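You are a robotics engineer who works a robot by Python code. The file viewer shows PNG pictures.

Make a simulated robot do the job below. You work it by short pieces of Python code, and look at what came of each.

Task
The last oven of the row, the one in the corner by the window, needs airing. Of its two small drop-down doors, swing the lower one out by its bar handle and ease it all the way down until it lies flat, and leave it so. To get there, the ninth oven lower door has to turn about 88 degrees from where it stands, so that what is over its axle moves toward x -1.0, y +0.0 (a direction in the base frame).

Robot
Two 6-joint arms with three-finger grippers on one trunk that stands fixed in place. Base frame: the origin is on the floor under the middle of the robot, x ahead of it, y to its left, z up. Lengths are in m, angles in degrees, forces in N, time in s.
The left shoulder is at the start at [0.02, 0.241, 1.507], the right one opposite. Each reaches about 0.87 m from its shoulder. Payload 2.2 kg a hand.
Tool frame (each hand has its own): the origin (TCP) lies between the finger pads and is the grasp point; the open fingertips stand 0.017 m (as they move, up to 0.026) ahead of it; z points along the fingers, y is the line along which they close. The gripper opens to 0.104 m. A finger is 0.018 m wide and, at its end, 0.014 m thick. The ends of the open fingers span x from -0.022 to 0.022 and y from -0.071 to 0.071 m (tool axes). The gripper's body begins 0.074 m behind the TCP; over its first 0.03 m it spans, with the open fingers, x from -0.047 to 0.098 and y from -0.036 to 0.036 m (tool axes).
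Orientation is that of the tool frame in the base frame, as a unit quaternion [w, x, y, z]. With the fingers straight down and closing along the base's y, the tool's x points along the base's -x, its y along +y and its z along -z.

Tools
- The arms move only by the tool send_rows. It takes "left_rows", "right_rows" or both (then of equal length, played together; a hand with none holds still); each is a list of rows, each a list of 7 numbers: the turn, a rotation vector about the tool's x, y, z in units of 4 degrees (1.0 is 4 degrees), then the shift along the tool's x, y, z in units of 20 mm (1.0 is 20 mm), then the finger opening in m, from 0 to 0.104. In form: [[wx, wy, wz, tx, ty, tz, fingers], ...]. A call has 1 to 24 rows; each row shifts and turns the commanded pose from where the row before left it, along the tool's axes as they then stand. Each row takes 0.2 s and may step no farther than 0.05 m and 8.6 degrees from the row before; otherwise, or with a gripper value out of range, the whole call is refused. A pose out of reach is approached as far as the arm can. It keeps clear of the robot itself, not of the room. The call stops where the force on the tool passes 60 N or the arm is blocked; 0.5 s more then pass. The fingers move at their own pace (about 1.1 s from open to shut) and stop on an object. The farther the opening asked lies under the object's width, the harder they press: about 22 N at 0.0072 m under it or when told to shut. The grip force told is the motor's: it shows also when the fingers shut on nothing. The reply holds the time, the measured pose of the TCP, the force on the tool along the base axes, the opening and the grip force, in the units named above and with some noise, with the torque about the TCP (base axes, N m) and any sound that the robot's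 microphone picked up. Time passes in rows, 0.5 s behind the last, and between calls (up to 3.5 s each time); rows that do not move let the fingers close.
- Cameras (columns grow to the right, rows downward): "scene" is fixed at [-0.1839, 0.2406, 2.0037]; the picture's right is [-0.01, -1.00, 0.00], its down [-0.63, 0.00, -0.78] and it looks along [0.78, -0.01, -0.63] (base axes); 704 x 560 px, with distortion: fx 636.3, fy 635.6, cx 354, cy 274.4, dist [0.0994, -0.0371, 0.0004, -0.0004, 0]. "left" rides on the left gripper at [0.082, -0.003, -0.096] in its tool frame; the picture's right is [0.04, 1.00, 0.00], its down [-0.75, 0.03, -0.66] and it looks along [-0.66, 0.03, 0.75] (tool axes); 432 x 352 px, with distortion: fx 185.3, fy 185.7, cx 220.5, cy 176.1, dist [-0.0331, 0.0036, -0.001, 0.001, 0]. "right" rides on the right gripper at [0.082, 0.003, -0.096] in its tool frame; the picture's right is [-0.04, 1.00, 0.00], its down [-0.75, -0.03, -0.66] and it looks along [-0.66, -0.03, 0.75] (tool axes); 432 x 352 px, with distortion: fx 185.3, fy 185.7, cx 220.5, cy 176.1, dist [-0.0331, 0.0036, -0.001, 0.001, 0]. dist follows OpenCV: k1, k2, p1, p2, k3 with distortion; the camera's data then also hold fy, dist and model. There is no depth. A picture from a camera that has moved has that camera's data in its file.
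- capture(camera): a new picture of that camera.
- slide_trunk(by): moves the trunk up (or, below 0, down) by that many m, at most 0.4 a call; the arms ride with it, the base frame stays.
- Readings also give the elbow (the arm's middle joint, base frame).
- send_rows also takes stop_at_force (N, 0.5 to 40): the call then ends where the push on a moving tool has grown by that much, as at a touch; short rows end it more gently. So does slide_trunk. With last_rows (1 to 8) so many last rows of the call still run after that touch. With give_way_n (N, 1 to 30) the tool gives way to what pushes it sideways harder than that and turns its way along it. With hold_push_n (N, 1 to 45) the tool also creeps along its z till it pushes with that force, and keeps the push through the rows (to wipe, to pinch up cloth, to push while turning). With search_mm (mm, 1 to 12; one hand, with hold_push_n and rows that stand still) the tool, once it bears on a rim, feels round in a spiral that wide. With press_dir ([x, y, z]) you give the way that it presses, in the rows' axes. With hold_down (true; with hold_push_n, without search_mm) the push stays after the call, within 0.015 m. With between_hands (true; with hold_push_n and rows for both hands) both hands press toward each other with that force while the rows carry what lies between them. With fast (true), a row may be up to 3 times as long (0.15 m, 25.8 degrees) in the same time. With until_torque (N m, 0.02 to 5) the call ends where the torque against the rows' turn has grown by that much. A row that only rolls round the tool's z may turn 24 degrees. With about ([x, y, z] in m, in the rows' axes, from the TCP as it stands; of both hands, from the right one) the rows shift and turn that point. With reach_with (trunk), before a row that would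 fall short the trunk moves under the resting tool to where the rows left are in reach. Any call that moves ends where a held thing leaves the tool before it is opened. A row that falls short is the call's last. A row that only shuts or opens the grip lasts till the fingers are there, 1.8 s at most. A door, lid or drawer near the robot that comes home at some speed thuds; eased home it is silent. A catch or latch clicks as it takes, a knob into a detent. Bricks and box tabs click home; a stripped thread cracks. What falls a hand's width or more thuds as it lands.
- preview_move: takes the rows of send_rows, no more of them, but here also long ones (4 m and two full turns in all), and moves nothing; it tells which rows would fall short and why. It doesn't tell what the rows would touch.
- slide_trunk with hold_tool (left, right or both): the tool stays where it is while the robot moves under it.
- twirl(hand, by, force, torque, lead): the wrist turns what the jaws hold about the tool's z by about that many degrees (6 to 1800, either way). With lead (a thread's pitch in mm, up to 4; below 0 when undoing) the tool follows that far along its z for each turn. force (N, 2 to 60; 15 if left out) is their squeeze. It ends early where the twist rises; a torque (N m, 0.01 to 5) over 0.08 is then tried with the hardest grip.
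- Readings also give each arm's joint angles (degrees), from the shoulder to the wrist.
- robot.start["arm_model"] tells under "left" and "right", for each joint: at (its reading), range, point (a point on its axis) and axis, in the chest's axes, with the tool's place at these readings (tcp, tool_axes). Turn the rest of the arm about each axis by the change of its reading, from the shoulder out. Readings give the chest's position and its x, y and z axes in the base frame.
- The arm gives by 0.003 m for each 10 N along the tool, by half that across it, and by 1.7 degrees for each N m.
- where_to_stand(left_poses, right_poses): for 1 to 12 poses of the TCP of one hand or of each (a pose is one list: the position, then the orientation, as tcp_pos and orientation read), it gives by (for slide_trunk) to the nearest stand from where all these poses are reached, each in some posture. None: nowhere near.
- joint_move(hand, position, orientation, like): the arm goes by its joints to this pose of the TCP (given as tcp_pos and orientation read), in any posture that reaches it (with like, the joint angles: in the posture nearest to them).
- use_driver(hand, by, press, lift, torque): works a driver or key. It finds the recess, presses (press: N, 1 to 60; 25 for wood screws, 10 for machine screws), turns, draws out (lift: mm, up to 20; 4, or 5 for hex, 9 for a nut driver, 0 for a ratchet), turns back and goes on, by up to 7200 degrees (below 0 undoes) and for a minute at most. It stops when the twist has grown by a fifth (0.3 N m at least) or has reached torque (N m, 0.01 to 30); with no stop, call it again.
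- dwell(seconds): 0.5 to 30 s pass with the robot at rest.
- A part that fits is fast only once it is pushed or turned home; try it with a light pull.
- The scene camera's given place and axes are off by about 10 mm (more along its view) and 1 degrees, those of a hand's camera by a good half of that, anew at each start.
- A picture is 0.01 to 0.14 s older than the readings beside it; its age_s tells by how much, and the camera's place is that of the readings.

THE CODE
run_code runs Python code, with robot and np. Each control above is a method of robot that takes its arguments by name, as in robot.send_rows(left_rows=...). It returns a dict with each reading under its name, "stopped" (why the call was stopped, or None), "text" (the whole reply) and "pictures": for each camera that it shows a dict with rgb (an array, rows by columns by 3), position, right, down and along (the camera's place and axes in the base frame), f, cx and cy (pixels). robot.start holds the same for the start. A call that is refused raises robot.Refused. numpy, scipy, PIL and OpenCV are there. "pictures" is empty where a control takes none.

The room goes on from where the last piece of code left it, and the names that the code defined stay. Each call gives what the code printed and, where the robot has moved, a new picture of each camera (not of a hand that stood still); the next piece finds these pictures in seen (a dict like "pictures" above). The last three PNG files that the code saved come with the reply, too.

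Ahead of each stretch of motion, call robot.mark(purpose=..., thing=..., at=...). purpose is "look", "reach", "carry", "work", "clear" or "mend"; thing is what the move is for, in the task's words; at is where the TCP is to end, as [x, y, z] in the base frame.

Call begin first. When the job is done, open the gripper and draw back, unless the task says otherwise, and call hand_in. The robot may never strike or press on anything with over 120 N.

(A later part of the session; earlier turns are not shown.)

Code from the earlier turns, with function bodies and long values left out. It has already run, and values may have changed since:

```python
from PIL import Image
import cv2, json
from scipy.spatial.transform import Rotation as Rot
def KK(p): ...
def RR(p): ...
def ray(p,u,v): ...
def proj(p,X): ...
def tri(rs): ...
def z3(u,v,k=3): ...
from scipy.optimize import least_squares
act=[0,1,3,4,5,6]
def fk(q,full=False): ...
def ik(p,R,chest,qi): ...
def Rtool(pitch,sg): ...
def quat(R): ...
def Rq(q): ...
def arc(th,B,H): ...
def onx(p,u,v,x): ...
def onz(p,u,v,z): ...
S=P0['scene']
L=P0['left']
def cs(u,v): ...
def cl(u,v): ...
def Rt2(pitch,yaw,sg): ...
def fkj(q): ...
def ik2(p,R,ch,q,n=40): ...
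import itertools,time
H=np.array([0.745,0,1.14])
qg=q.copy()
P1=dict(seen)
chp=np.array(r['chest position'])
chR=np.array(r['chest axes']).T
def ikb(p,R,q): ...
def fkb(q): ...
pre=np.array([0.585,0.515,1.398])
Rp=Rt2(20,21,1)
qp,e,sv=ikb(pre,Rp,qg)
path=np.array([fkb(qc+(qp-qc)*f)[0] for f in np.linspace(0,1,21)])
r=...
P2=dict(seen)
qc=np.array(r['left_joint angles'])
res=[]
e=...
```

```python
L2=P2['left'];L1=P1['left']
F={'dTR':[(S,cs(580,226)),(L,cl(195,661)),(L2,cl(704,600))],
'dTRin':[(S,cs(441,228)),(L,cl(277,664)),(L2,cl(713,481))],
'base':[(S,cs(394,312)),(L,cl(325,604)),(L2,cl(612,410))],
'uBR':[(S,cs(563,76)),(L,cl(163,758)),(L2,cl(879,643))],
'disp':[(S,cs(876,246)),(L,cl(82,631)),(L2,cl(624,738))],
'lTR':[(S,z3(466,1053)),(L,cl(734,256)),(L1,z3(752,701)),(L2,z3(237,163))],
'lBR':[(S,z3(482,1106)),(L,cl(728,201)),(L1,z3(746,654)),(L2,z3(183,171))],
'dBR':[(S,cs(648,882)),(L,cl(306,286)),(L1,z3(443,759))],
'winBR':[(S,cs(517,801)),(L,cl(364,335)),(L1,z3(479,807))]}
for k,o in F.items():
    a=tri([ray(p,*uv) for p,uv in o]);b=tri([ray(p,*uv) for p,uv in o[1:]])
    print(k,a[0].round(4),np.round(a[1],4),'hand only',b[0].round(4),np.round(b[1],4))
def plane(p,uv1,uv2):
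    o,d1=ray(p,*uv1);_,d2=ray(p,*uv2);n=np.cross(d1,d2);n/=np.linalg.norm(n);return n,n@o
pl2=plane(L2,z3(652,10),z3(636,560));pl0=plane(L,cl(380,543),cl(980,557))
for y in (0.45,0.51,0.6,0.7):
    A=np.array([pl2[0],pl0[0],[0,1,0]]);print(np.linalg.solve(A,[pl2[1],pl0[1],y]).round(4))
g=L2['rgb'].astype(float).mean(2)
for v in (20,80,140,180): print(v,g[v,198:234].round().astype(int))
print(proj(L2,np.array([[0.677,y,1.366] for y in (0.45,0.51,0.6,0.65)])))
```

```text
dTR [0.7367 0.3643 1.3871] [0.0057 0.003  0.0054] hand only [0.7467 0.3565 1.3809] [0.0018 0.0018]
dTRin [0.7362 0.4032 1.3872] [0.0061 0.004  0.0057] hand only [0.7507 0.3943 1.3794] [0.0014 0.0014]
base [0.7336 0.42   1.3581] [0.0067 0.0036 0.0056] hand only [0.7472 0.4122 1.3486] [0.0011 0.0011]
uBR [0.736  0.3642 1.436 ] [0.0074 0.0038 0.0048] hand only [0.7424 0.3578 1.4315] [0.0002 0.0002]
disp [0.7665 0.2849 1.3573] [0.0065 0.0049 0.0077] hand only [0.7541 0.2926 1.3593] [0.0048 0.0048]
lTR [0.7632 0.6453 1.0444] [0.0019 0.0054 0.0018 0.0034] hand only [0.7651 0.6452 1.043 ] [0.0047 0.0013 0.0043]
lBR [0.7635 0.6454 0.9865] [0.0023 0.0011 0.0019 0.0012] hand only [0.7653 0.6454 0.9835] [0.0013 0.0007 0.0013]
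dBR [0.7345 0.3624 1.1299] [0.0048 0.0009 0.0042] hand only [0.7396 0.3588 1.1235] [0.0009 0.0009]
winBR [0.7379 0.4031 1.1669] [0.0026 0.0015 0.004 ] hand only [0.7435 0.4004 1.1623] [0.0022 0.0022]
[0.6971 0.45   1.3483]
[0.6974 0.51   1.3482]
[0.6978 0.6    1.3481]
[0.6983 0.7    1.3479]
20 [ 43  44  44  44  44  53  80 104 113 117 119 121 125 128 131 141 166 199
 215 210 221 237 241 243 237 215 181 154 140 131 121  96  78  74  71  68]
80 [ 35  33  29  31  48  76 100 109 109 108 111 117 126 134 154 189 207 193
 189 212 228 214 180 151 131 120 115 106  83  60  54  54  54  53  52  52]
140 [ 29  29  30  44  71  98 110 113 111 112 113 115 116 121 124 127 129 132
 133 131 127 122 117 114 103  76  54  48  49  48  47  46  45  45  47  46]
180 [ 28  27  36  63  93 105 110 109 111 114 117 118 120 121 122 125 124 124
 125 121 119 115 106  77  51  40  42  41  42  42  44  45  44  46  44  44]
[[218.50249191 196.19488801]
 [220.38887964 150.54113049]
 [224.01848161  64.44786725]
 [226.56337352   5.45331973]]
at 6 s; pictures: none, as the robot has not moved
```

```python
from scipy.optimize import minimize
PIT,YAW=16,21
B=np.array([0.677,0.51,1.366]);Rg=Rt2(PIT,YAW,1)
pre2=B-0.055*Rg[:,2];qp2,e,sv=ikb(pre2,Rg,qg);print(qp2)
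def jp(a,b,n=9):
    o=[fkb(a+(b-a)*f) for f in np.linspace(0,1,n)];return np.array([x[0] for x in o]),np.array([x[1] for x in o])
def plen(P,R): return np.linalg.norm(np.diff(P,axis=0),axis=1).sum()+0.15*sum(np.linalg.norm(cv2.Rodrigues(R[i].T@R[i+1])[0]) for i in range(len(R)-1))
cand={}
for j2 in (70,60,50):
    def mk(x): return np.array([x[0],j2,0,*x[1:]])
    def cost(x):
        qm=mk(x);P,R=jp(qc,qm);P_,R_=jp(qm,qp2)
        sink=min(P[0,2],P[-1,2])-P[:,2].min()
        return plen(P,R)+plen(P_,R_)+10*max(0,sink-0.004)
    o=minimize(cost,[50,105,35,-70,-60],method='Nelder-Mead',options=dict(maxiter=700));qm=mk(o.x);cand[j2]=qm
    P,R=jp(qc,qm);print(j2,o.fun,qm.round(1));print(np.c_[P,R[:,:,2],R[:,:,0]].round(3))
print(robot.preview_move(left_rows=[[0,0,0,0,0,1,0.104]]*4)['text'])
```

```text
[ 73.78025321  29.59501647   0.          94.45852973   8.5502183
 -91.22519408 -88.11457397]
70 0.41234475376923024 [ 44.2  70.    0.  108.6  38.9 -67.8 -63.6]
[[ 0.585  0.516  1.398  0.877  0.357 -0.322 -0.337  0.934  0.119]
 [ 0.559  0.558  1.392  0.87   0.384 -0.31  -0.364  0.923  0.122]
 [ 0.538  0.589  1.38   0.867  0.398 -0.3   -0.38   0.917  0.121]
 [ 0.525  0.61   1.364  0.868  0.403 -0.289 -0.385  0.915  0.12 ]
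 [ 0.519  0.62   1.347  0.875  0.399 -0.275 -0.382  0.917  0.117]
 [ 0.52   0.619  1.333  0.885  0.389 -0.256 -0.372  0.921  0.114]
 [ 0.527  0.61   1.323  0.898  0.373 -0.233 -0.357  0.928  0.111]
 [ 0.538  0.592  1.32   0.913  0.353 -0.204 -0.338  0.935  0.108]
 [ 0.55   0.567  1.324  0.928  0.33  -0.171 -0.316  0.943  0.105]]
60 0.449673408284724 [ 46.8  60.    0.  106.   31.  -72.2 -69. ]
[[ 0.585  0.516  1.398  0.877  0.357 -0.322 -0.337  0.934  0.119]
 [ 0.557  0.566  1.391  0.868  0.392 -0.307 -0.371  0.92   0.127]
 [ 0.536  0.604  1.375  0.862  0.413 -0.295 -0.392  0.911  0.13 ]
 [ 0.524  0.628  1.354  0.86   0.424 -0.284 -0.403  0.906  0.131]
 [ 0.521  0.639  1.332  0.863  0.425 -0.272 -0.405  0.905  0.13 ]
 [ 0.527  0.637  1.312  0.871  0.418 -0.259 -0.399  0.908  0.127]
 [ 0.54   0.624  1.299  0.881  0.405 -0.243 -0.386  0.914  0.124]
 [ 0.557  0.599  1.293  0.895  0.386 -0.224 -0.367  0.922  0.12 ]
 [ 0.575  0.565  1.297  0.911  0.36  -0.202 -0.343  0.932  0.115]]
50 0.5112169975875018 [ 45.5  50.    0.  106.2  19.2 -74.1 -69.4]
[[ 0.585  0.516  1.398  0.877  0.357 -0.322 -0.337  0.934  0.119]
 [ 0.558  0.572  1.384  0.866  0.394 -0.307 -0.371  0.919  0.133]
 [ 0.538  0.612  1.361  0.859  0.419 -0.295 -0.394  0.908  0.141]
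 [ 0.529  0.637  1.332  0.856  0.433 -0.283 -0.408  0.901  0.146]
 [ 0.531  0.646  1.303  0.857  0.44  -0.27  -0.415  0.898  0.147]
 [ 0.541  0.64   1.279  0.861  0.44  -0.255 -0.416  0.898  0.144]
 [ 0.559  0.621  1.262  0.868  0.434 -0.239 -0.413  0.9    0.138]
 [ 0.58   0.589  1.254  0.878  0.424 -0.224 -0.405  0.906  0.127]
 [ 0.6    0.546  1.258  0.889  0.407 -0.21  -0.391  0.913  0.113]]
left hand would fall short: row 4 (row 4: joint 2 at its end (1 is at the shoulder); short by 0.019 m and 0.0 degrees; another posture of the arm reaches the last pose; with reach_with the robot looks for a place from which the rows are in reach)
at 6 s; pictures: scene
```

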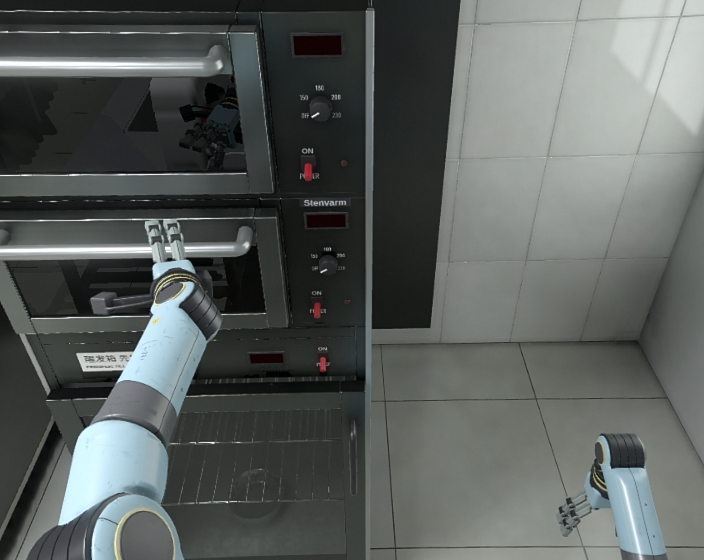

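```python
qm=cand[70];pm,Rm,_=fkb(qm)
robot.mark(purpose='mend',thing="elbow down to reach the bar handle of the lower oven door",at=[float(x) for x in pm])
try:
    r=robot.joint_move(hand='left',position=[float(x) for x in pm],orientation=[float(x) for x in quat(Rot.from_matrix(Rm).as_matrix())],like=[float(x) for x in qm]);print(r['text'])
except robot.Refused as ex: print('refused',ex)
```

```text
t: 8.2
left_tcp_pos: [0.5501, 0.566, 1.3237]
left_orientation: [0.342, 0.475, 0.6, 0.545]
left_ft_force: [0.7, -0.8, -0.2]
left_wrist_torque: [-0.03, -0.02, 0.03]
left_width: 0.1041
left_finger_force: 0.1
left_joint angles: [13.6, 110.1, 0.0, 108.4, 42.8, -39.1, -24.7]
left_elbow: [0.0414, 0.5617, 1.3304]
right_tcp_pos: [0.5095, -0.2412, 0.7953]
right_orientation: [-0.019, 0.0, 1.0, 0.0]
right_ft_force: [0.5, 0.4, 0.1]
right_wrist_torque: [-0.01, -0.03, 0.0]
right_width: 0.1039
right_finger_force: 0.1
right_joint angles: [29.5, 0.0, 0.0, 86.4, 0.0, -115.0, 0.0]
right_elbow: [0.2132, -0.2449, 0.9125]
trunk travel left (down, up): [-0.399, 0.343]
chest position: [0.0156, 0.0008, 1.2075]
chest axes: [[0.9984, -0.0001, -0.056], [0.0001, 1.0, 0.0], [0.056, 0.0, 0.9984]]
at 8 s; pictures: scene, left
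```

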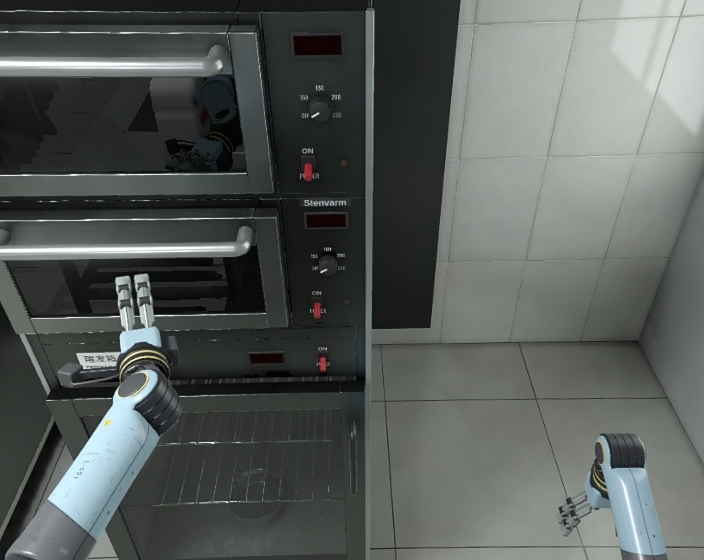

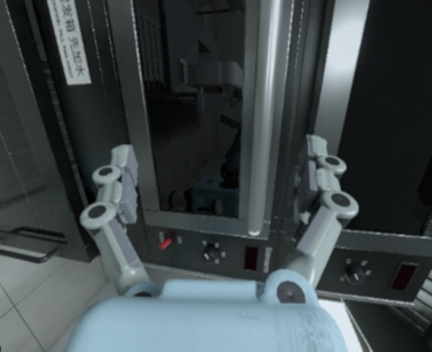

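```python
P3=dict(seen);L3=P3['left'];print({k:v for k,v in L3.items() if k!='rgb'})
Image.fromarray(L3['rgb']).resize((1296,1056),Image.BICUBIC).save('b.png')
Image.fromarray(L3['rgb']).crop((120,130,340,290)).resize((1320,960),Image.BICUBIC).save('a.png')
g=L3['rgb'].astype(float).mean(2)
for v in (20,80,140,200): print(v,g[v,244:286].round().astype(int))
g=L['rgb'].astype(float).mean(2)
for u in (185,230,280): print(u,g[210:234,u].round().astype(int))
g=P3['scene']['rgb'].astype(float).mean(2)
for u in (30,100,160,225): print(u,g[236:266,u].round().astype(int))
```

```text
{'position': array([0.4349, 0.6121, 1.3468]), 'right': array([ 0.1835, -0.0075,  0.983 ]), 'down': array([-0.3666, -0.9283,  0.0613]), 'along': array([ 0.9121, -0.3716, -0.1731]), 'f': 185.3, 'cx': 220.5, 'cy': 176.1, 'fy': 185.7, 'dist': array([-0.0331,  0.0036, -0.001 ,  0.001 ,  0.    ]), 'model': 'radial', 'age_s': 0.019}
20 [ 44  57  67  71  72  72  72  72  71  70  70  69  69  63  63  75  89  99
 103 105 106 107 111 113 120 136 163 188 191 201 214 219 218 205 179 149
 129 113 103  99  97  96]
80 [ 80  87  88  87  87  84  83  81  81  78  66  60  69  82  88  92  94  98
 103 111 121 148 182 191 174 183 208 209 181 140 115 106  97  96  96  98
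 101 100 102 111 124 107]
140 [ 56  56  54  52  50  51  50  50  58  73  84  89  91  92  93  95  98 103
 107 114 116 120 121 119 112 107  95  72  61  61  62  63  62  63  62  53
  38  30  31  31  33  32]
200 [ 72  73  71  68  71  80  88  91  95  97 100 102 108 110 112 112 112 113
 112 109 103  86  73  71  71  72  71  69  60  45  35  36  36  36  35  35
  36  38  38  36  35  37]
185 [ 15  14  12  11  13  40  84 115 126 132 138 142 146 138 121 101  76  64
  61  61  61  62  64  65]
230 [  9   9  10  10  10  13  35  78 113 126 150 177 191 199 179 144 113  84
  59  52  53  52  53  54]
280 [ 25  19  22  33  38  34  31  40  72 112 135 150 177 220 249 244 201 153
 120 104  96  91  86  81]
30 [ 93  93  96  96  97  99  99 101 104 127 137 152 194 255 255 254 206 172
 167 145 139 139 142 131  73  50  50  50  49  47]
100 [ 85  85  87  86  88  90  92  97 121 135 145 198 255 255 255 212 223 182
 148 143 138 134 122  49  41  42  40  38  36  36]
160 [ 68  68  69  69  68  68  69 114 122 130 162 246 255 244 203 254 185 146
 134 121 122 106  43  18  20  20  19  21  20  22]
225 [ 51  51  52  52  50  60 108 119 129 161 206 235 206 188 202 154 125 115
 108 114 116  24   8  10  13  12  11  10  10  10]
at 8 s; pictures: b.png, a.png
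```

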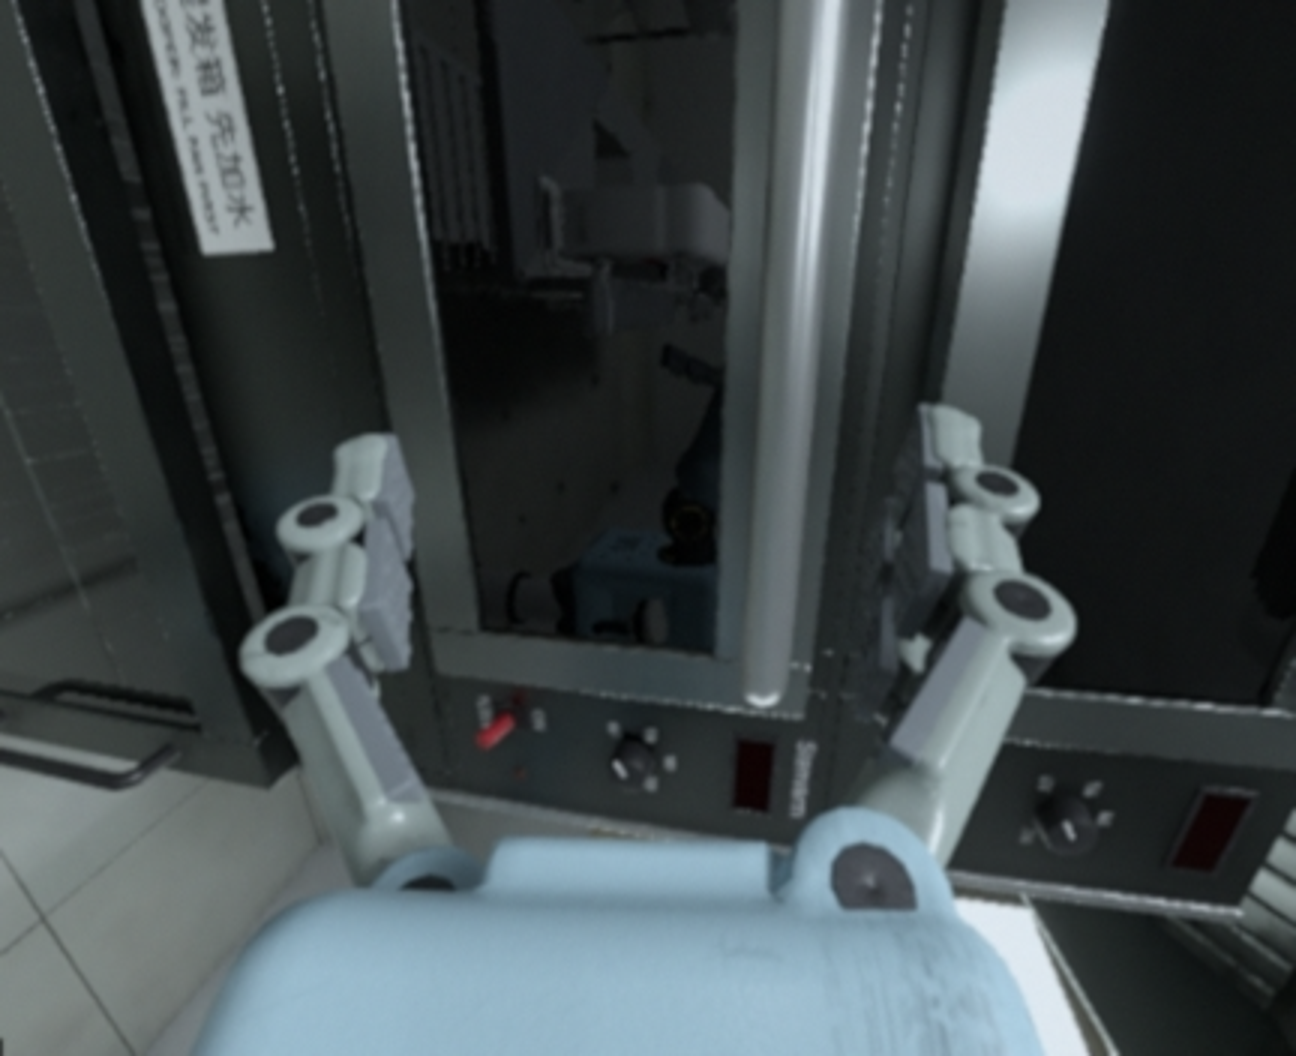

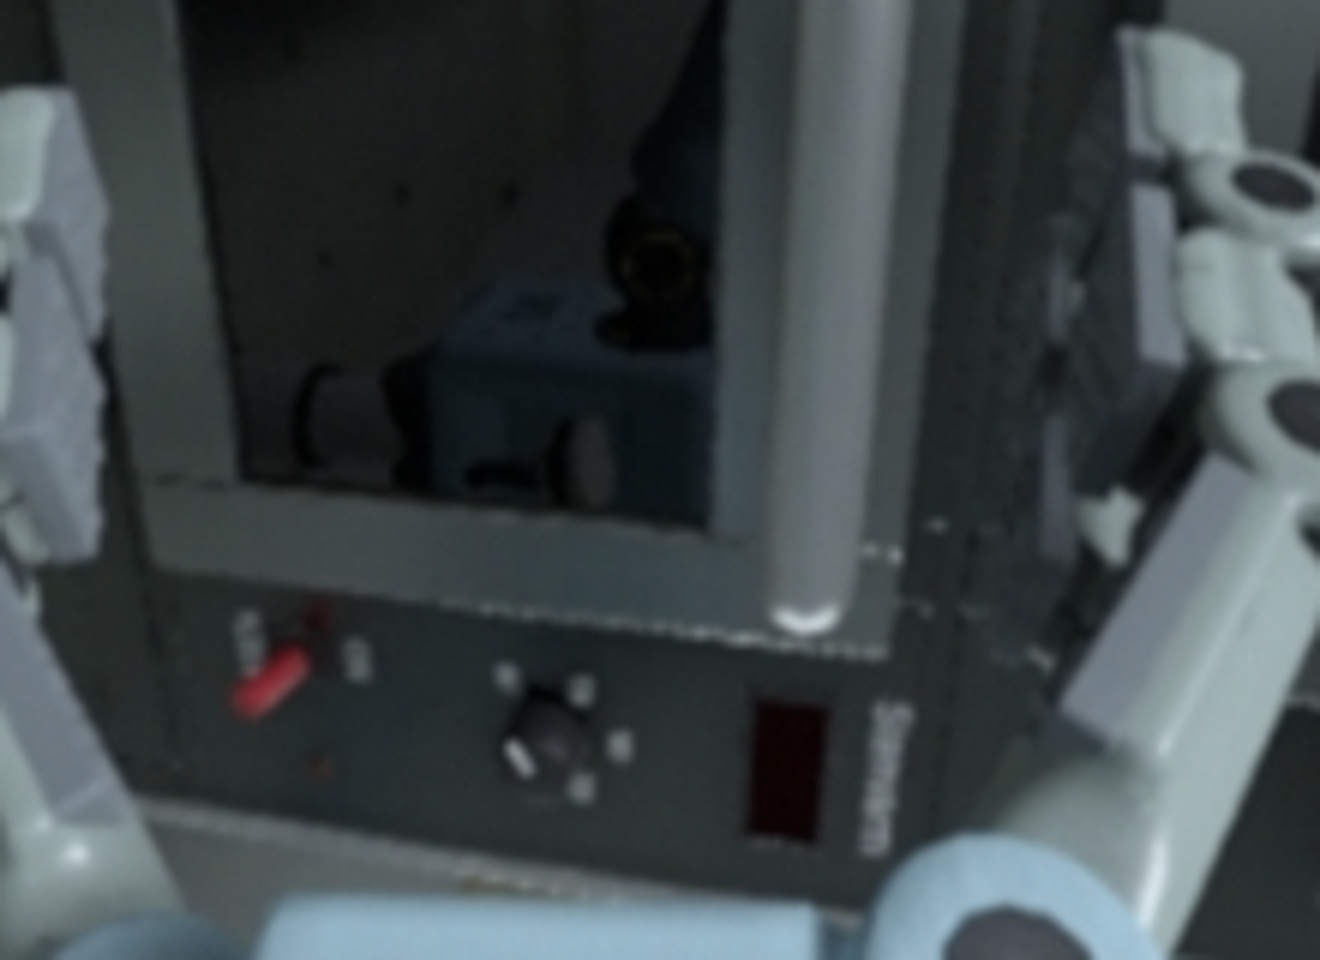

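```python
F['dTR'].append((L3,cl(889,658)));F['dTRin'].append((L3,cl(899,553)));F['disp']=[(S,cs(876,246)),(L2,cl(624,738)),(L3,cl(787,771))]
F['lTR'].append((L3,z3(273,251)));F['lBR'].append((L3,z3(203,255)));F['dBR'].append((L3,cl(155,567)));F['winBR'].append((L3,cl(243,484)))
F['mark']=[(S,cs(861,546)),(L,cl(123,455)),(L2,cl(339,679)),(L3,cl(518,757))]
F['180']=[(S,cs(884,414)),(L2,cl(455,686)),(L3,cl(621,746))]
F['ON']=[(S,cs(820,679)),(L,cl(200,385)),(L2,cl(204,558)),(L3,cl(356,661))]
F['sw']=[(S,cs(823,783)),(L,cl(206,334)),(L2,cl(111,567)),(L3,cl(271,683))]
F['udisp']=[(S,z3(952,135)),(L2,z3(1225,906)),(L3,z3(1212,831))]
F['umark']=[(S,z3(945,347)),(L2,z3(1027,874)),(L3,z3(1069,831))]
F['disp3']=[(S,z3(799,1075)),(L,cl(423,214)),(L1,z3(535,669))]
E=[(L3,(258.9,20)),(L3,(279.7,20)),(L3,(252.6,140)),(L3,(270.5,140)),(L3,(249.0,200)),(L3,(264.8,200)),(L3,(255.7,80)),
(L2,(203.8,20)),(L2,(228.9,20)),(L2,(202.8,80)),(L2,(226.0,80)),(L2,(202.0,140)),(L2,(222.8,140)),(L2,(201.2,180)),(L2,(221.0,180)),
(L,(185,215.6)),(L,(185,225.2)),(L,(230,216.7)),(L,(230,227.0)),(L,(280,218.1)),
(S,(30,244.7)),(S,(30,259.6)),(S,(100,243.7)),(S,(100,258.5)),(S,(160,242.6)),(S,(160,257.5)),(S,(225,241.5)),(S,(225,256.6))]
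def adj(p,x):
    d=x[:6] if p is S else x[6:12]
    R=Rot.from_matrix(RR(p)).as_matrix();R2=R@Rot.from_rotvec(d[3:]).as_matrix()
    q=dict(p);q['position']=p['position']+R@d[:3];q['right'],q['down'],q['along']=R2.T;return q
names=list(F);X0=np.array([tri([ray(p,*uv) for p,uv in F[k]])[0] for k in names])
def resid(x):
    out=[x[:3]/0.010,x[3:6]/np.radians(0.8),x[6:9]/0.004,x[9:12]/np.radians(0.5)]
    X=x[16:].reshape(-1,3);cams={id(p):adj(p,x) for p in(S,L,L1,L2,L3)}
    for k,Xi in zip(names,X):
        for p,uv in F[k]: out.append((proj(cams[id(p)],Xi)[0]-uv)/(1.5 if k=='base' else 0.5))
    b=np.array([x[12],0.51,x[13]]);u=np.array([x[14],1,0])
    for p,uv in E:
        o,d=ray(cams[id(p)],*uv);n=np.cross(d,u);n/=np.linalg.norm(n)
        out.append([(abs(n@(b-o))-x[15])/np.linalg.norm((b-o)[[0,2]])*p['f']/0.4])
    D=dict(zip(names,X));out.append([(D[k][0]-D['dTR'][0])/0.0015 for k in('dBR','dTRin','winBR','uBR','base')])
    return np.concatenate(out)
o=least_squares(resid,np.r_[np.zeros(12),0.685,1.355,0,0.013,X0.ravel()],loss='soft_l1',x_scale=0.01);xb=o.x
sd=np.sqrt(np.diag(np.linalg.inv(o.jac.T@o.jac)))
print('rms',np.sqrt((o.fun**2).mean()),'scene',xb[:3].round(4),np.degrees(xb[3:6]).round(2),'hand',xb[6:9].round(4),np.degrees(xb[9:12]).round(2))
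print('bar',xb[12:16].round(4),sd[12:16].round(4));print(o.fun[-33:].round(1))
for k,Xi in zip(names,xb[16:].reshape(-1,3)): print(k,Xi.round(4))
```

```text
rms 0.7076409984573682 scene [-0.003   0.0075 -0.004 ] [-0.02  0.16  0.76] hand [ 0.0065  0.0015 -0.0034] [ 0.39 -0.11 -0.18]
bar [6.7850e-01 1.3613e+00 2.0000e-04 1.2300e-02] [0.0023 0.002  0.0069 0.0002]
[-1.1 -4.3 -1.4 -2.2 -1.1 -2.5 -1.   0.2  0.7  0.4  0.8  0.5  0.   1.6
  0.3  0.4  0.1  0.8  1.4  0.4 -0.1  0.1 -0.   0.1  0.5 -0.   0.9  0.4
  0.3 -0.1  0.4 -0.2 -0.2]
dTR [0.7327 0.3667 1.3889]
dTRin [0.7326 0.406  1.3886]
base [0.7325 0.4219 1.359 ]
uBR [0.7324 0.3669 1.438 ]
disp [0.7623 0.2829 1.3597]
lTR [0.7652 0.6511 1.0383]
lBR [0.7677 0.6512 0.9796]
dBR [0.7332 0.3661 1.127 ]
winBR [0.7333 0.4065 1.1664]
mark [0.7433 0.2906 1.2598]
180 [0.7641 0.2827 1.2952]
ON [0.7644 0.3076 1.1874]
sw [0.7459 0.3074 1.1592]
udisp [0.7624 0.2843 1.671 ]
umark [0.7415 0.2912 1.5697]
disp3 [0.7626 0.4226 1.0094]
at 8 s; pictures: none, as the robot has not moved
```

```python
qc=np.array(r['left_joint angles']);pc=np.array(r['left_tcp_pos']);Rc=Rq(r['left_orientation'])
PIT,YAW=18,21
B=np.array([0.6795,0.51,1.3605]);H=np.array([0.748,0,1.133]);Rg=Rt2(PIT,YAW,1)
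for back in (0.07,0.1,0.13):
  for dy in (0,0.015):
    pre=B-back*Rg[:,2]+[0,dy,0];qp,e,sv=ikb(pre,Rg,qg);P,R=jp(qc,qp,21)
    u=(pre-P[0])/np.linalg.norm(pre-P[0]);tt=np.clip((P-P[0])@u,0,np.linalg.norm(pre-P[0]))
    print(back,dy,qp.round(0),'sink',(P[0,2]-P[:,2].min()).round(3),'dev',np.linalg.norm(P-P[0]-np.outer(tt,u),axis=1).max().round(3),P[:,0].max().round(3))
def rows_from(p,R,poses,ws):
    out=[]
    if np.isscalar(ws): ws=[ws]*len(poses)
    for (p2,R2),w in zip(poses,ws):
        out.append([float(v) for v in (*(np.degrees(Rot.from_matrix(R.T@R2).as_rotvec())/4),*(R.T@(p2-p)/0.02),w)]);p,R=p2,R2
    return out
def lin(p,R,p2,R2,n):
    rv=Rot.from_matrix(R.T@R2).as_rotvec()
    fs=np.arange(1,n+1)/n if np.isscalar(n) else n
    return [(p+(p2-p)*f,R@Rot.from_rotvec(rv*f).as_matrix()) for f in fs]
pre=B-0.05*Rg[:,2];qp,e,sv=ikb(pre,Rg,qg)
print('straight',robot.preview_move(left_rows=rows_from(pc,Rc,lin(pc,Rc,pre,Rg,6)+lin(pre,Rg,B,Rg,2),0.06))['text'])
for n in (8,14,20):
    P,R=jp(qc,qp,n+1);ps=[(a,Rot.from_matrix(b).as_matrix()) for a,b in zip(P[1:],R[1:])]
    print(n,robot.preview_move(left_rows=rows_from(pc,Rc,ps+lin(pre,Rg,B,Rg,2),0.06))['text'])
print(P.round(3))
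```

```text
0.07 0 [ 75.  29.   0.  96.   8. -95. -89.] sink 0.0 dev 0.083 0.617
0.07 0.015 [ 75.  31.   0.  94.  10. -94. -89.] sink 0.0 dev 0.087 0.617
0.1 0 [  75.   30.    0.  101.    9. -100.  -88.] sink 0.0 dev 0.073 0.591
0.1 0.015 [ 75.  32.   0. 100.  11. -99. -88.] sink 0.0 dev 0.077 0.591
0.13 0 [  76.   30.    0.  106.   10. -106.  -88.] sink 0.0 dev 0.065 0.564
0.13 0.015 [  75.   33.    0.  104.   12. -104.  -87.] sink 0.0 dev 0.069 0.564
straight left hand would fall short: row 6, 7, 8 (row 6: joint 2 at its end (1 is at the shoulder); short by 0.021 m and 1.0 degrees; another posture of the arm reaches the last pose; with reach_with the robot looks for a place from which the rows are in reach)
8 every row is in reach
14 every row is in reach
20 left hand would fall short: row 19, 20, 21, 22 (row 19: joint 2 at its end (1 is at the shoulder); short by 0.004 m and 0.0 degrees; another posture of the arm reaches the last pose; with reach_with the robot looks for a place from which the rows are in reach)
[[0.55  0.567 1.324]
 [0.545 0.585 1.331]
 [0.54  0.601 1.336]
 [0.536 0.615 1.339]
 [0.533 0.628 1.34 ]
 [0.532 0.638 1.34 ]
 [0.532 0.647 1.338]
 [0.533 0.653 1.336]
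 [0.536 0.656 1.333]
 [0.54  0.657 1.331]
 [0.546 0.656 1.328]
 [0.554 0.651 1.326]
 [0.562 0.644 1.325]
 [0.571 0.634 1.326]
 [0.581 0.621 1.327]
 [0.592 0.606 1.33 ]
 [0.602 0.588 1.336]
 [0.612 0.568 1.343]
 [0.621 0.545 1.351]
 [0.629 0.519 1.362]
 [0.635 0.492 1.375]]
at 8 s; pictures: scene
```

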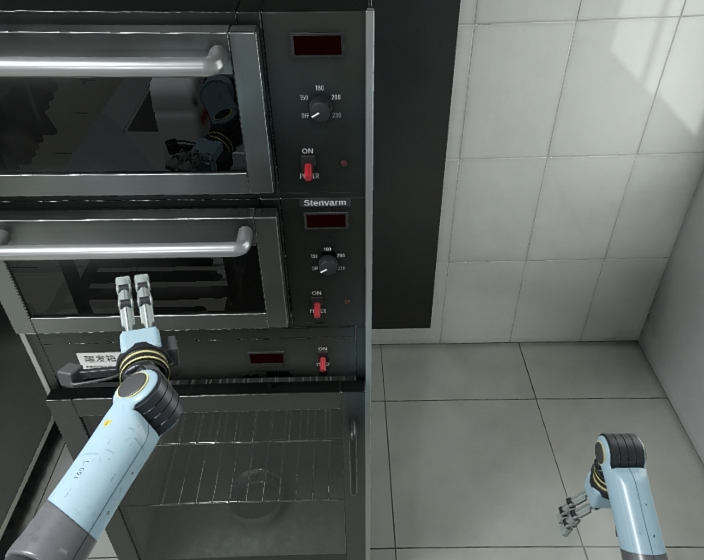

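```python
pre=B-0.085*Rg[:,2];qp,e,sv=ikb(pre,Rg,qg);print(qp)
robot.mark(purpose='reach',thing="bar handle of the last oven's lower door",at=[float(x) for x in pre])
try:
    r=robot.joint_move(hand='left',position=[float(x) for x in pre],orientation=[float(x) for x in quat(Rg)],like=[float(x) for x in qp]);print(r['text'])
except robot.Refused as ex: print('refused',ex)
```

```text
[ 74.59468995  29.61841783   0.          98.42256067   8.69791189
 -97.77048691 -88.51914269]
refused it found no way there; nothing moved
at 8 s; pictures: scene
```

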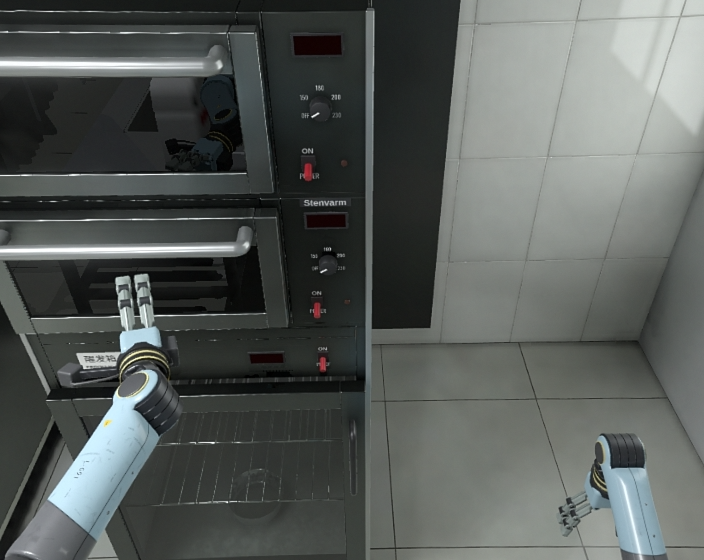

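```python
qf=qc+(cand[70]-qc)*0.5
J=fkj(qf)[2];U,sv,Vt=np.linalg.svd(J);nv=Vt[-1];print(qf,sv,nv)
d=-np.eye(6)[1];d=d-nv*(nv@d);d/=abs(d[1]);print('min-norm dir',d,'twist',J@np.radians(d*10))
pf,Rf,Jf=fkb(qf);print(pf,Jf[4],fkb(qc)[2][4])
def on(R): return Rot.from_matrix(R).as_matrix()
def dls_follow(poses,q,sub=2,lam=0.02,it=3,off=np.zeros(3)):
    p,R=pc,Rc;Q=[];q=q.copy()
    for p2,R2 in poses:
        for a,b in lin(p,R,p2,R2,sub):
            for i in range(it):
                x,Rx,J,_=fkj(q);e=np.r_[chR.T@(a+off-chp)-x,0.2*cv2.Rodrigues(chR.T@b@Rx.T)[0][:,0]]
                q[act]+=np.degrees(J.T@np.linalg.solve(J@J.T+lam**2*np.eye(6),e))
        p,R=p2,R2;Q.append(q.copy())
    return np.array(Q)
def Rx(a): return Rot.from_rotvec(np.radians(a)*Rc[:,2]).as_matrix()@Rc
opts={}
for out in (0.016,0.020,0.024):
  for roll in (0,4):
    ps=[(pc+[0,out*0.6,0.012],Rx(roll)),(pc+[0,out,0.004],Rx(roll*1.3)),(pc+[0.003,out,-0.018],Rx(0.3*roll)),(pc+[0.006,out-0.008,-0.04],Rx(-0.7*roll)),(pc+[0.010,out-0.028,-0.05],Rx(-roll))]
    tail=lin(*ps[-1],pre,Rg,7)+lin(pre,Rg,B,Rg,3);opts[out,roll]=ps
    print(out,roll,robot.preview_move(left_rows=rows_from(pc,Rc,ps+tail,0.06))['text'][:150])
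    for lam,it in((0.02,3),(0.05,10),(0.01,20)):print('   ',dls_follow(ps+tail,qc,lam=lam,it=it)[:,1].round(0))
```

```text
[ 28.92047937  90.05         0.         108.49870054  40.84493037
 -53.45554184 -44.15812082] [6.93401129e-01 5.71239370e-01 3.11270646e-01 1.63268209e-01
 7.89485999e-02 7.58373889e-05] [-4.48673294e-01  5.62620552e-01 -2.47238356e-04  5.24349032e-02
  3.94687071e-01  5.68878744e-01]
min-norm dir [-3.69346432e-01 -1.00000000e+00 -2.03525830e-04  4.31642460e-02
  3.24905145e-01  4.68299178e-01] twist [ 4.37359336e-02 -2.83733294e-02 -7.90955844e-02 -4.46987121e-02
  8.60095122e-06 -2.47066223e-02]
[0.53494855 0.59581995 1.32416754] [0.34186814 0.5135405  1.35473728] [0.35333449 0.49751417 1.36023144]
0.016 0 left hand would fall short: row 12, 13, 14, 15 (row 12: joint 2 at its end (1 is at the shoulder); short by 0.017 m and 1.0 degrees; another posture o
    [111. 108. 104. 101. 107. 117. 125. 131. 137. 142. 146. 150. 151. 152.
 153.]
    [111. 108. 104. 101. 107. 117. 125. 131. 137. 142. 146. 150. 151. 152.
 153.]
    [111. 108. 104. 101. 107. 117. 125. 131. 137. 142. 146. 150. 151. 152.
 153.]
0.016 4 left hand would fall short: row 12, 13, 14, 15 (row 12: joint 2 at its end (1 is at the shoulder); short by 0.017 m and 1.0 degrees; another posture o
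    [111. 108. 104. 101. 107. 117. 124. 131. 137. 142. 146. 150. 151. 152.
 153.]
    [111. 108. 104. 101. 107. 117. 124. 131. 137. 142. 146. 150. 151. 152.
 153.]
    [111. 108. 104. 101. 107. 117. 124. 131. 137. 142. 146. 150. 151. 152.
 153.]
0.02 0 left hand would fall short: row 12, 13, 14, 15 (row 12: joint 2 at its end (1 is at the shoulder); short by 0.017 m and 1.0 degrees; another posture o
    [111. 108. 103. 100. 106. 116. 124. 131. 136. 141. 146. 150. 151. 152.
 153.]
    [111. 108. 103. 100. 106. 116. 124. 131. 136. 141. 146. 150. 151. 152.
 153.]
    [111. 108. 103. 100. 106. 116. 124. 131. 136. 141. 146. 150. 151. 152.
 153.]
0.02 4 left hand would fall short: row 12, 13, 14, 15 (row 12: joint 2 at its end (1 is at the shoulder); short by 0.017 m and 1.0 degrees; another posture o
    [111. 108. 103. 100. 106. 116. 124. 130. 136. 141. 146. 150. 151. 152.
 153.]
    [111. 108. 103. 100. 106. 116. 124. 130. 136. 141. 146. 150. 151. 152.
 153.]
    [111. 108. 103. 100. 106. 116. 124. 130. 136. 141. 146. 150. 151. 152.
 153.]
0.024 0 left hand would fall short: row 12, 13, 14, 15 (row 12: joint 2 at its end (1 is at the shoulder); short by 0.017 m and 1.0 degrees; another posture o
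    [111. 107. 102.  98. 105. 116. 123. 130. 136. 141. 146. 150. 151. 152.
 153.]
    [111. 107. 102.  99. 104. 116. 123. 130. 136. 141. 146. 150. 151. 152.
 153.]
    [111. 107. 102.  98. 105. 116. 123. 130. 136. 141. 146. 150. 151. 152.
 153.]
0.024 4 left hand would fall short: row 12, 13, 14, 15 (row 12: joint 2 at its end (1 is at the shoulder); short by 0.017 m and 1.0 degrees; another posture o
    [111. 107. 102.  98. 105. 116. 123. 130. 136. 141. 146. 150. 151. 152.
 153.]
    [111. 107. 102.  98. 104. 116. 123. 130. 136. 141. 146. 150. 151. 152.
 153.]
    [111. 107. 102.  98. 105. 116. 123. 130. 136. 141. 146. 150. 151. 152.
 153.]
at 8 s; pictures: scene
```

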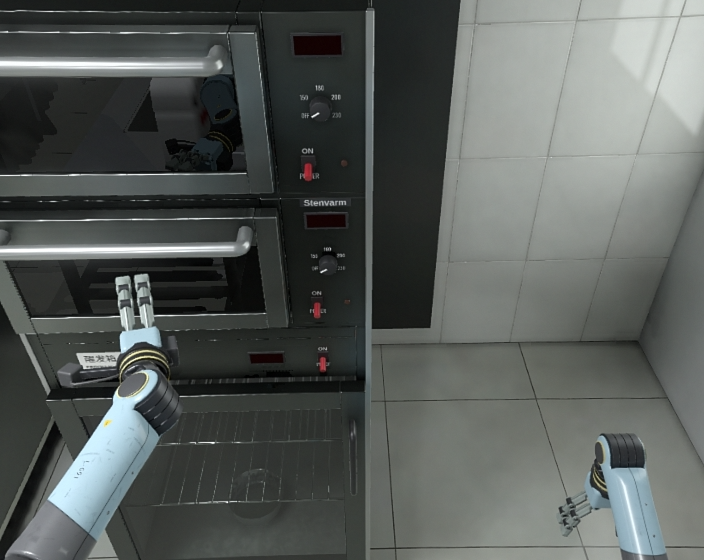

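```python
from scipy.interpolate import CubicHermiteSpline
nb=chR@U[:3,-1];nb/=np.linalg.norm(nb);nb*=np.sign(nb[1]);print('normal',nb)
d7=np.zeros(7);d7[act]=d;n7=np.zeros(7);n7[act]=-nv/nv[1]
qf=np.array([33,90,0,108,40,-55,-44.])
opts={}
for mix in (1,0.6):
  dd=mix*d7+(1-mix)*n7
  sp=CubicHermiteSpline([0,20,80.4],[qc,qf,qp],[(qf-qc)/20,dd,(qp-qf)/60.4])
  for ss in ([6,13,20,27,34,42,50,58,66,73,80.4],[10,20,30,40,49,57,65,73,80.4]):
    for ov in (0,0.002,0.004):
        ps=[]
        for s_ in ss:
            p,R,_=fkb(sp(s_));ps.append((p+nb*ov*np.exp(-((s_-20)/8)**2),on(R)))
        opts[mix,len(ss),ov]=ps
        print(mix,len(ss),ov,robot.preview_move(left_rows=rows_from(pc,Rc,ps+lin(pre,Rg,B,Rg,3),0.06))['text'][:150])
        for lam,it in((0.02,3),(0.05,10),(0.01,20)):print('   ',dls_follow(ps,qc,lam=lam,it=it)[:,1].round(0))
  print(np.array([p for p,_ in ps]).round(3))
```

```text
normal [-0.87772229  0.22493623 -0.4230925 ]
1 11 0 every row is in reach
    [104.  98.  93.  87.  76.  68.  60.  52.  44.  37.  30.]
    [104.  98.  94.  88.  76.  68.  60.  52.  44.  37.  30.]
    [104.  97.  91.  83.  76.  68.  60.  52.  44.  37.  30.]
1 11 0.002 left hand would fall short: row 3 (row 3: the arm can't take that pose from this posture; short by 0.01 m and 2.0 degrees; another posture of the arm 
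    [104.  97.  91.  85.  76.  68.  60.  52.  44.  37.  30.]
    [104.  97.  92.  86.  76.  68.  60.  52.  44.  37.  30.]
    [104.  95.  90.  85.  76.  68.  60.  52.  44.  37.  30.]
1 11 0.004 left hand would fall short: row 3 (row 3: the arm can't take that pose from this posture; short by 0.017 m and 3.0 degrees; another posture of the arm
    [104.  95.  90.  86.  76.  68.  60.  52.  44.  37.  30.]
    [104.  97.  91.  86.  77.  68.  60.  52.  44.  37.  30.]
    [104.  92.  91.  88.  76.  68.  60.  52.  44.  37.  30.]
1 9 0 every row is in reach
    [100.  94.  86.  70.  61.  53.  45.  37.  30.]
    [101.  95.  86.  70.  61.  53.  45.  37.  30.]
    [100.  91.  80.  70.  61.  53.  45.  37.  30.]
1 9 0.002 left hand would fall short: row 2 (row 2: the arm can't take that pose from this posture; short by 0.003 m and 1.0 degrees; another posture of the arm
    [100.  92.  82.  70.  61.  53.  45.  37.  30.]
    [100.  93.  83.  70.  61.  53.  45.  37.  30.]
    [99. 90. 81. 70. 61. 53. 45. 37. 30.]
1 9 0.004 left hand would fall short: row 2 (row 2: the arm can't take that pose from this posture; short by 0.006 m and 2.0 degrees; another posture of the arm
    [100.  90.  82.  70.  61.  53.  45.  37.  30.]
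    [100.  92.  83.  70.  61.  53.  45.  37.  30.]
    [99. 91. 81. 70. 61. 53. 45. 37. 30.]
[[0.519 0.603 1.369]
 [0.519 0.606 1.356]
 [0.553 0.587 1.302]
 [0.57  0.581 1.286]
 [0.581 0.578 1.294]
 [0.588 0.569 1.313]
 [0.594 0.551 1.337]
 [0.599 0.52  1.363]
 [0.604 0.48  1.385]]
0.6 11 0 every row is in reach
    [104.  98.  94.  92. 103. 112. 120. 128. 136. 143. 150.]
    [104.  98.  94.  92.  94. 112. 120. 128. 136. 143. 150.]
    [104.  97.  91.  83.  76.  68.  60.  52.  44.  37.  30.]
0.6 11 0.002 left hand would fall short: row 3 (row 3: the arm can't take that pose from this posture; short by 0.004 m and 1.0 degrees; another posture of the arm
    [104.  97.  91.  87.  76.  68.  60.  52.  44.  37.  30.]
    [104.  97.  92.  88.  77.  68.  60.  52.  44.  37.  30.]
    [104.  95.  90.  85.  76.  68.  60.  52.  44.  37.  30.]
0.6 11 0.004 left hand would fall short: row 3 (row 3: the arm can't take that pose from this posture; short by 0.009 m and 2.0 degrees; another posture of the arm
    [104.  95.  90.  87.  76.  68.  60.  52.  44.  37.  30.]
    [104.  96.  91.  88.  77.  68.  60.  52.  44.  37.  30.]
    [104.  92.  91.  88.  76.  68.  60.  52.  44.  37.  30.]
0.6 9 0 every row is in reach
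    [100.  94.  96. 110. 119. 127. 135. 143. 150.]
    [101.  95.  94. 110. 119. 127. 135. 143. 150.]
    [100.  91.  80.  70.  61.  53.  45.  37.  30.]
0.6 9 0.002 every row is in reach
    [100.  92.  84.  70.  61.  53.  45.  37.  30.]
    [100.  93.  88.  70.  61.  53.  45.  37.  30.]
    [99. 90. 81. 70. 61. 53. 45. 37. 30.]
0.6 9 0.004 left hand would fall short: row 2 (row 2: the arm can't take that pose from this posture; short by 0.005 m and 1.0 degrees; another posture of the arm
    [100.  90.  83.  70.  61.  53.  45.  37.  30.]
    [100.  92.  85.  70.  61.  53.  45.  37.  30.]
    [99. 91. 81. 70. 61. 53. 45. 37. 30.]
[[0.524 0.599 1.36 ]
 [0.519 0.606 1.356]
 [0.543 0.594 1.324]
 [0.559 0.589 1.314]
 [0.57  0.584 1.319]
 [0.58  0.572 1.33 ]
 [0.589 0.552 1.347]
 [0.597 0.52  1.366]
 [0.604 0.48  1.385]]
at 8 s; pictures: scene
```

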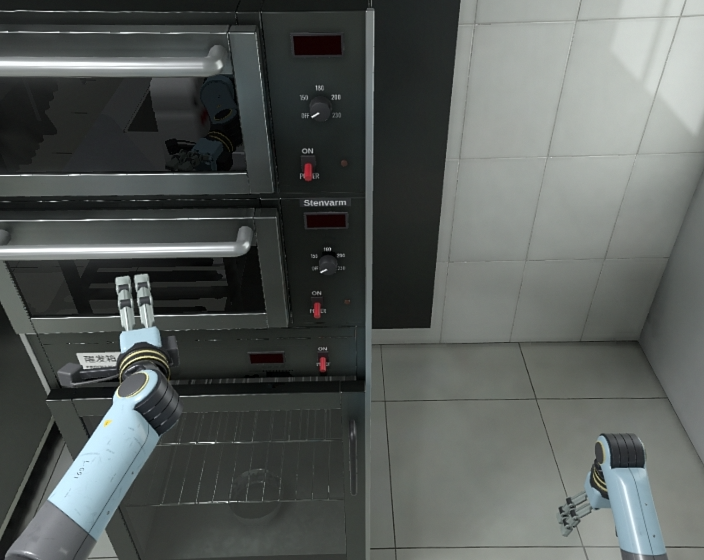

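```python
def cur(): return np.array(r['left_tcp_pos']),Rq(r['left_orientation'])
def show(r): print(r['t'],r['stopped'],r['left_tcp_pos'],r['left_orientation'],'F',r['left_ft_force'],'T',r['left_wrist_torque'],'w',r['left_width'],r['left_finger_force'],r['left_joint angles'],r['chest position'])
ps=[(0.75*a[0]+0.25*b[0],a[1]) for a,b in zip(opts[1,11,0],opts[1,11,0.002])]
pv=robot.preview_move(left_rows=rows_from(pc,Rc,ps+lin(pre,Rg,B,Rg,3),0.06))['text'];print(pv)
if 'every row' not in pv: ps=opts[1,11,0]
robot.mark(purpose='reach',thing="bar handle of the last oven's lower door",at=[float(x) for x in pre])
r=robot.send_rows(left_rows=rows_from(pc,Rc,ps,list(np.linspace(0.098,0.052,11))));print(r['text'])
```

```text
every row is in reach
Traceback (most recent call last):
  File "code20", line 8, in <module>
    r=robot.send_rows(left_rows=rows_from(pc,Rc,ps,list(np.linspace(0.098,0.052,11))));print(r['text'])
Refused: row 4 steps farther than a row can; nothing moved
at 8 s; pictures: scene
```

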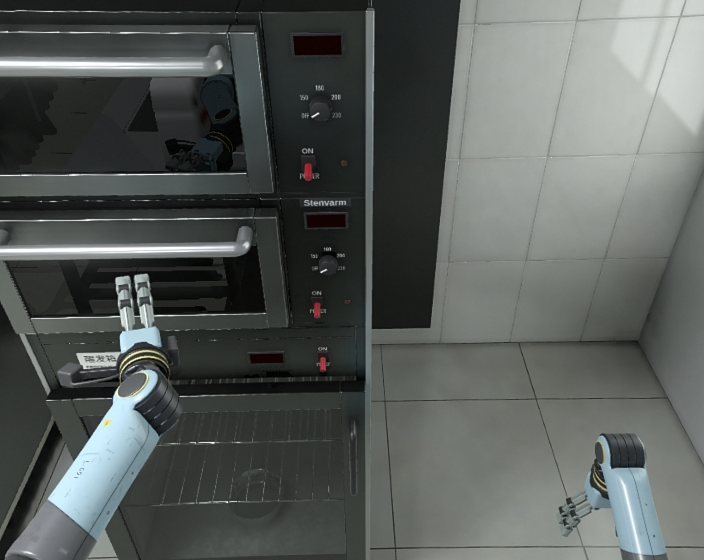

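```python
dd=0.9*d7+0.1*n7
sp=CubicHermiteSpline([0,20,80.4],[qc,qf,qp],[(qf-qc)/20,dd,(qp-qf)/60.4])
ps=[]
for s_ in [6,13,20,25.5,32,40,49,58,66,72,77,80.4]:
    p,R,_=fkb(sp(s_));ps.append((p+nb*0.0006*np.exp(-((s_-20)/8)**2),on(R)))
rows=rows_from(pc,Rc,ps,list(np.linspace(0.098,0.052,12)));A=np.array(rows)
print((np.linalg.norm(A[:,:3],axis=1)*4).round(1),(np.linalg.norm(A[:,3:6],axis=1)*20).round())
for lam,it in((0.02,3),(0.05,10),(0.01,20)):print('   ',dls_follow(ps,qc,lam=lam,it=it)[:,1].round(0))
pv=robot.preview_move(left_rows=rows_from(pc,Rc,ps+lin(pre,Rg,B,Rg,3),0.06))['text'];print(pv)
if 'every row' in pv:
    robot.mark(purpose='reach',thing="bar handle of the last oven's lower door",at=[float(x) for x in pre])
    r=robot.send_rows(left_rows=rows);print(r['text'])
```

```text
[4.7 4.3 3.9 5.8 3.7 1.4 2.4 3.5 3.5 3.  2.8 2.1] [38. 37. 19. 39. 28. 16. 13. 24. 31. 30. 29. 22.]
    [104.  97.  92.  88.  78.  70.  61.  52.  44.  38.  33.  30.]
    [104.  98.  93.  89.  79.  70.  61.  52.  44.  38.  33.  30.]
    [104.  96.  90.  85.  78.  70.  61.  52.  44.  38.  33.  30.]
every row is in reach
t: 11.1
left_tcp_pos: [0.6043, 0.4805, 1.384]
left_orientation: [0.305, 0.485, 0.639, 0.513]
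left_ft_force: [0.7, 1.4, -0.7]
left_wrist_torque: [-0.02, 0.05, -0.01]
left_width: 0.0519
left_finger_force: 0.1
left_joint angles: [74.6, 29.7, 0.0, 98.3, 8.7, -97.5, -88.4]
left_elbow: [0.3281, 0.4116, 1.1414]
right_tcp_pos: [0.5107, -0.2412, 0.7944]
right_orientation: [-0.019, 0.0, 1.0, -0.001]
right_ft_force: [-0.3, 0.7, 0.4]
right_wrist_torque: [0.0, -0.02, -0.04]
right_width: 0.1039
right_finger_force: 0.2
right_joint angles: [29.5, -0.1, 0.0, 86.5, -0.1, -115.1, 0.0]
right_elbow: [0.2135, -0.24, 0.9121]
left joints allow a turn about the tool's z of: [80.0, -260.0]
trunk travel left (down, up): [-0.399, 0.343]
chest position: [0.0153, 0.0, 1.2066]
chest axes: [[0.9984, 0.0, -0.0564], [-0.0001, 1.0, -0.0003], [0.0564, 0.0004, 0.9984]]
at 11 s; pictures: scene, left
```

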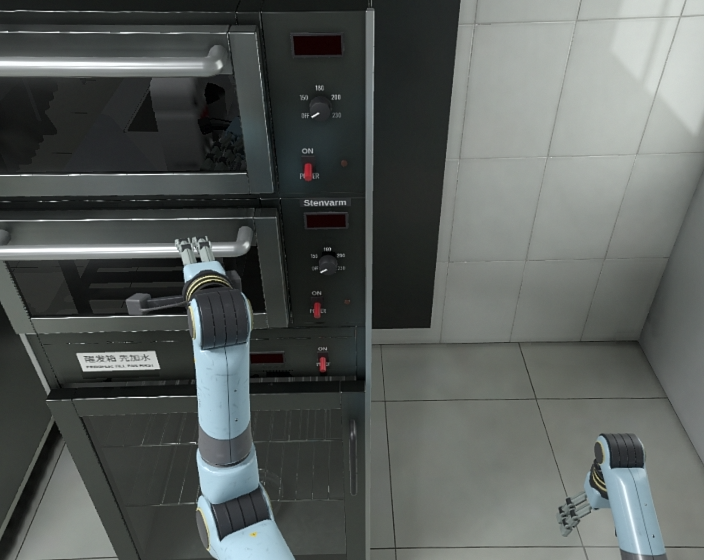

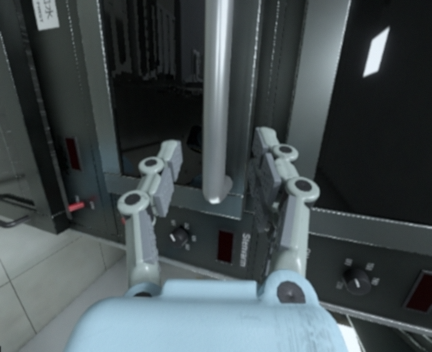

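```python
P4=dict(seen);L4=P4['left'];c4=adj(L4,xb)
im=cv2.resize(L4['rgb'],None,fx=3,fy=3,interpolation=cv2.INTER_CUBIC)
def dot(im,cam,X,col,k=3):
    for u,v in proj(cam,np.array(X)): cv2.circle(im,(int(round((u+.5)*k-.5)),int(round((v+.5)*k-.5))),3,col,-1)
for dz in(-1,1): dot(im,c4,[[xb[12]+dz*0.0037,y,xb[13]+dz*0.0117] for y in np.arange(0.42,0.62,0.02)],(255,0,0))
dot(im,c4,xb[16:].reshape(-1,3),(0,255,0))
p,R=cur()
dot(im,c4,[p+R@np.array(v) for v in([0.009,-0.026,0.025],[-0.009,-0.026,0.025],[0.022,0.026,0.025],[-0.022,0.026,0.025],[0,0,0],[0.009,-0.026,0],[0.022,0.026,0])],(255,255,0))
Image.fromarray(im).save('a.png')
ps=lin(p,R,B,Rg,2)+[(arc(th,B,H),Rt2(PIT-th,YAW,1)) for th in np.linspace(4.5,92,20)]
ps.append((ps[-1][0]-0.08*ps[-1][1][:,2],ps[-1][1]))
print(robot.preview_move(left_rows=rows_from(p,R,ps,0.02))['text'])
for Hh in([0.733,0,1.127],[0.748,0,1.133],[0.763,0,1.127]):
  for y in (0.51,0.5):
    Bq=B.copy();Bq[1]=y;q=qg.copy();Q=[]
    for th in range(0,91,3):
        q,e,sv=ikb(arc(th,Bq,Hh),Rt2(PIT-th,YAW,1),q);Q.append(q)
    print(Hh,y,np.array(Q)[:,1].max().round(),np.abs(np.diff(Q,axis=0)).max().round(1))
```

```text
every row is in reach
[0.733, 0, 1.127] 0.51 72.0 11.5
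[0.733, 0, 1.127] 0.5 68.0 10.5
[0.748, 0, 1.133] 0.51 66.0 10.4
[0.748, 0, 1.133] 0.5 63.0 9.6
[0.763, 0, 1.127] 0.51 66.0 10.4
[0.763, 0, 1.127] 0.5 62.0 9.7
at 11 s; pictures: scene, a.png
```

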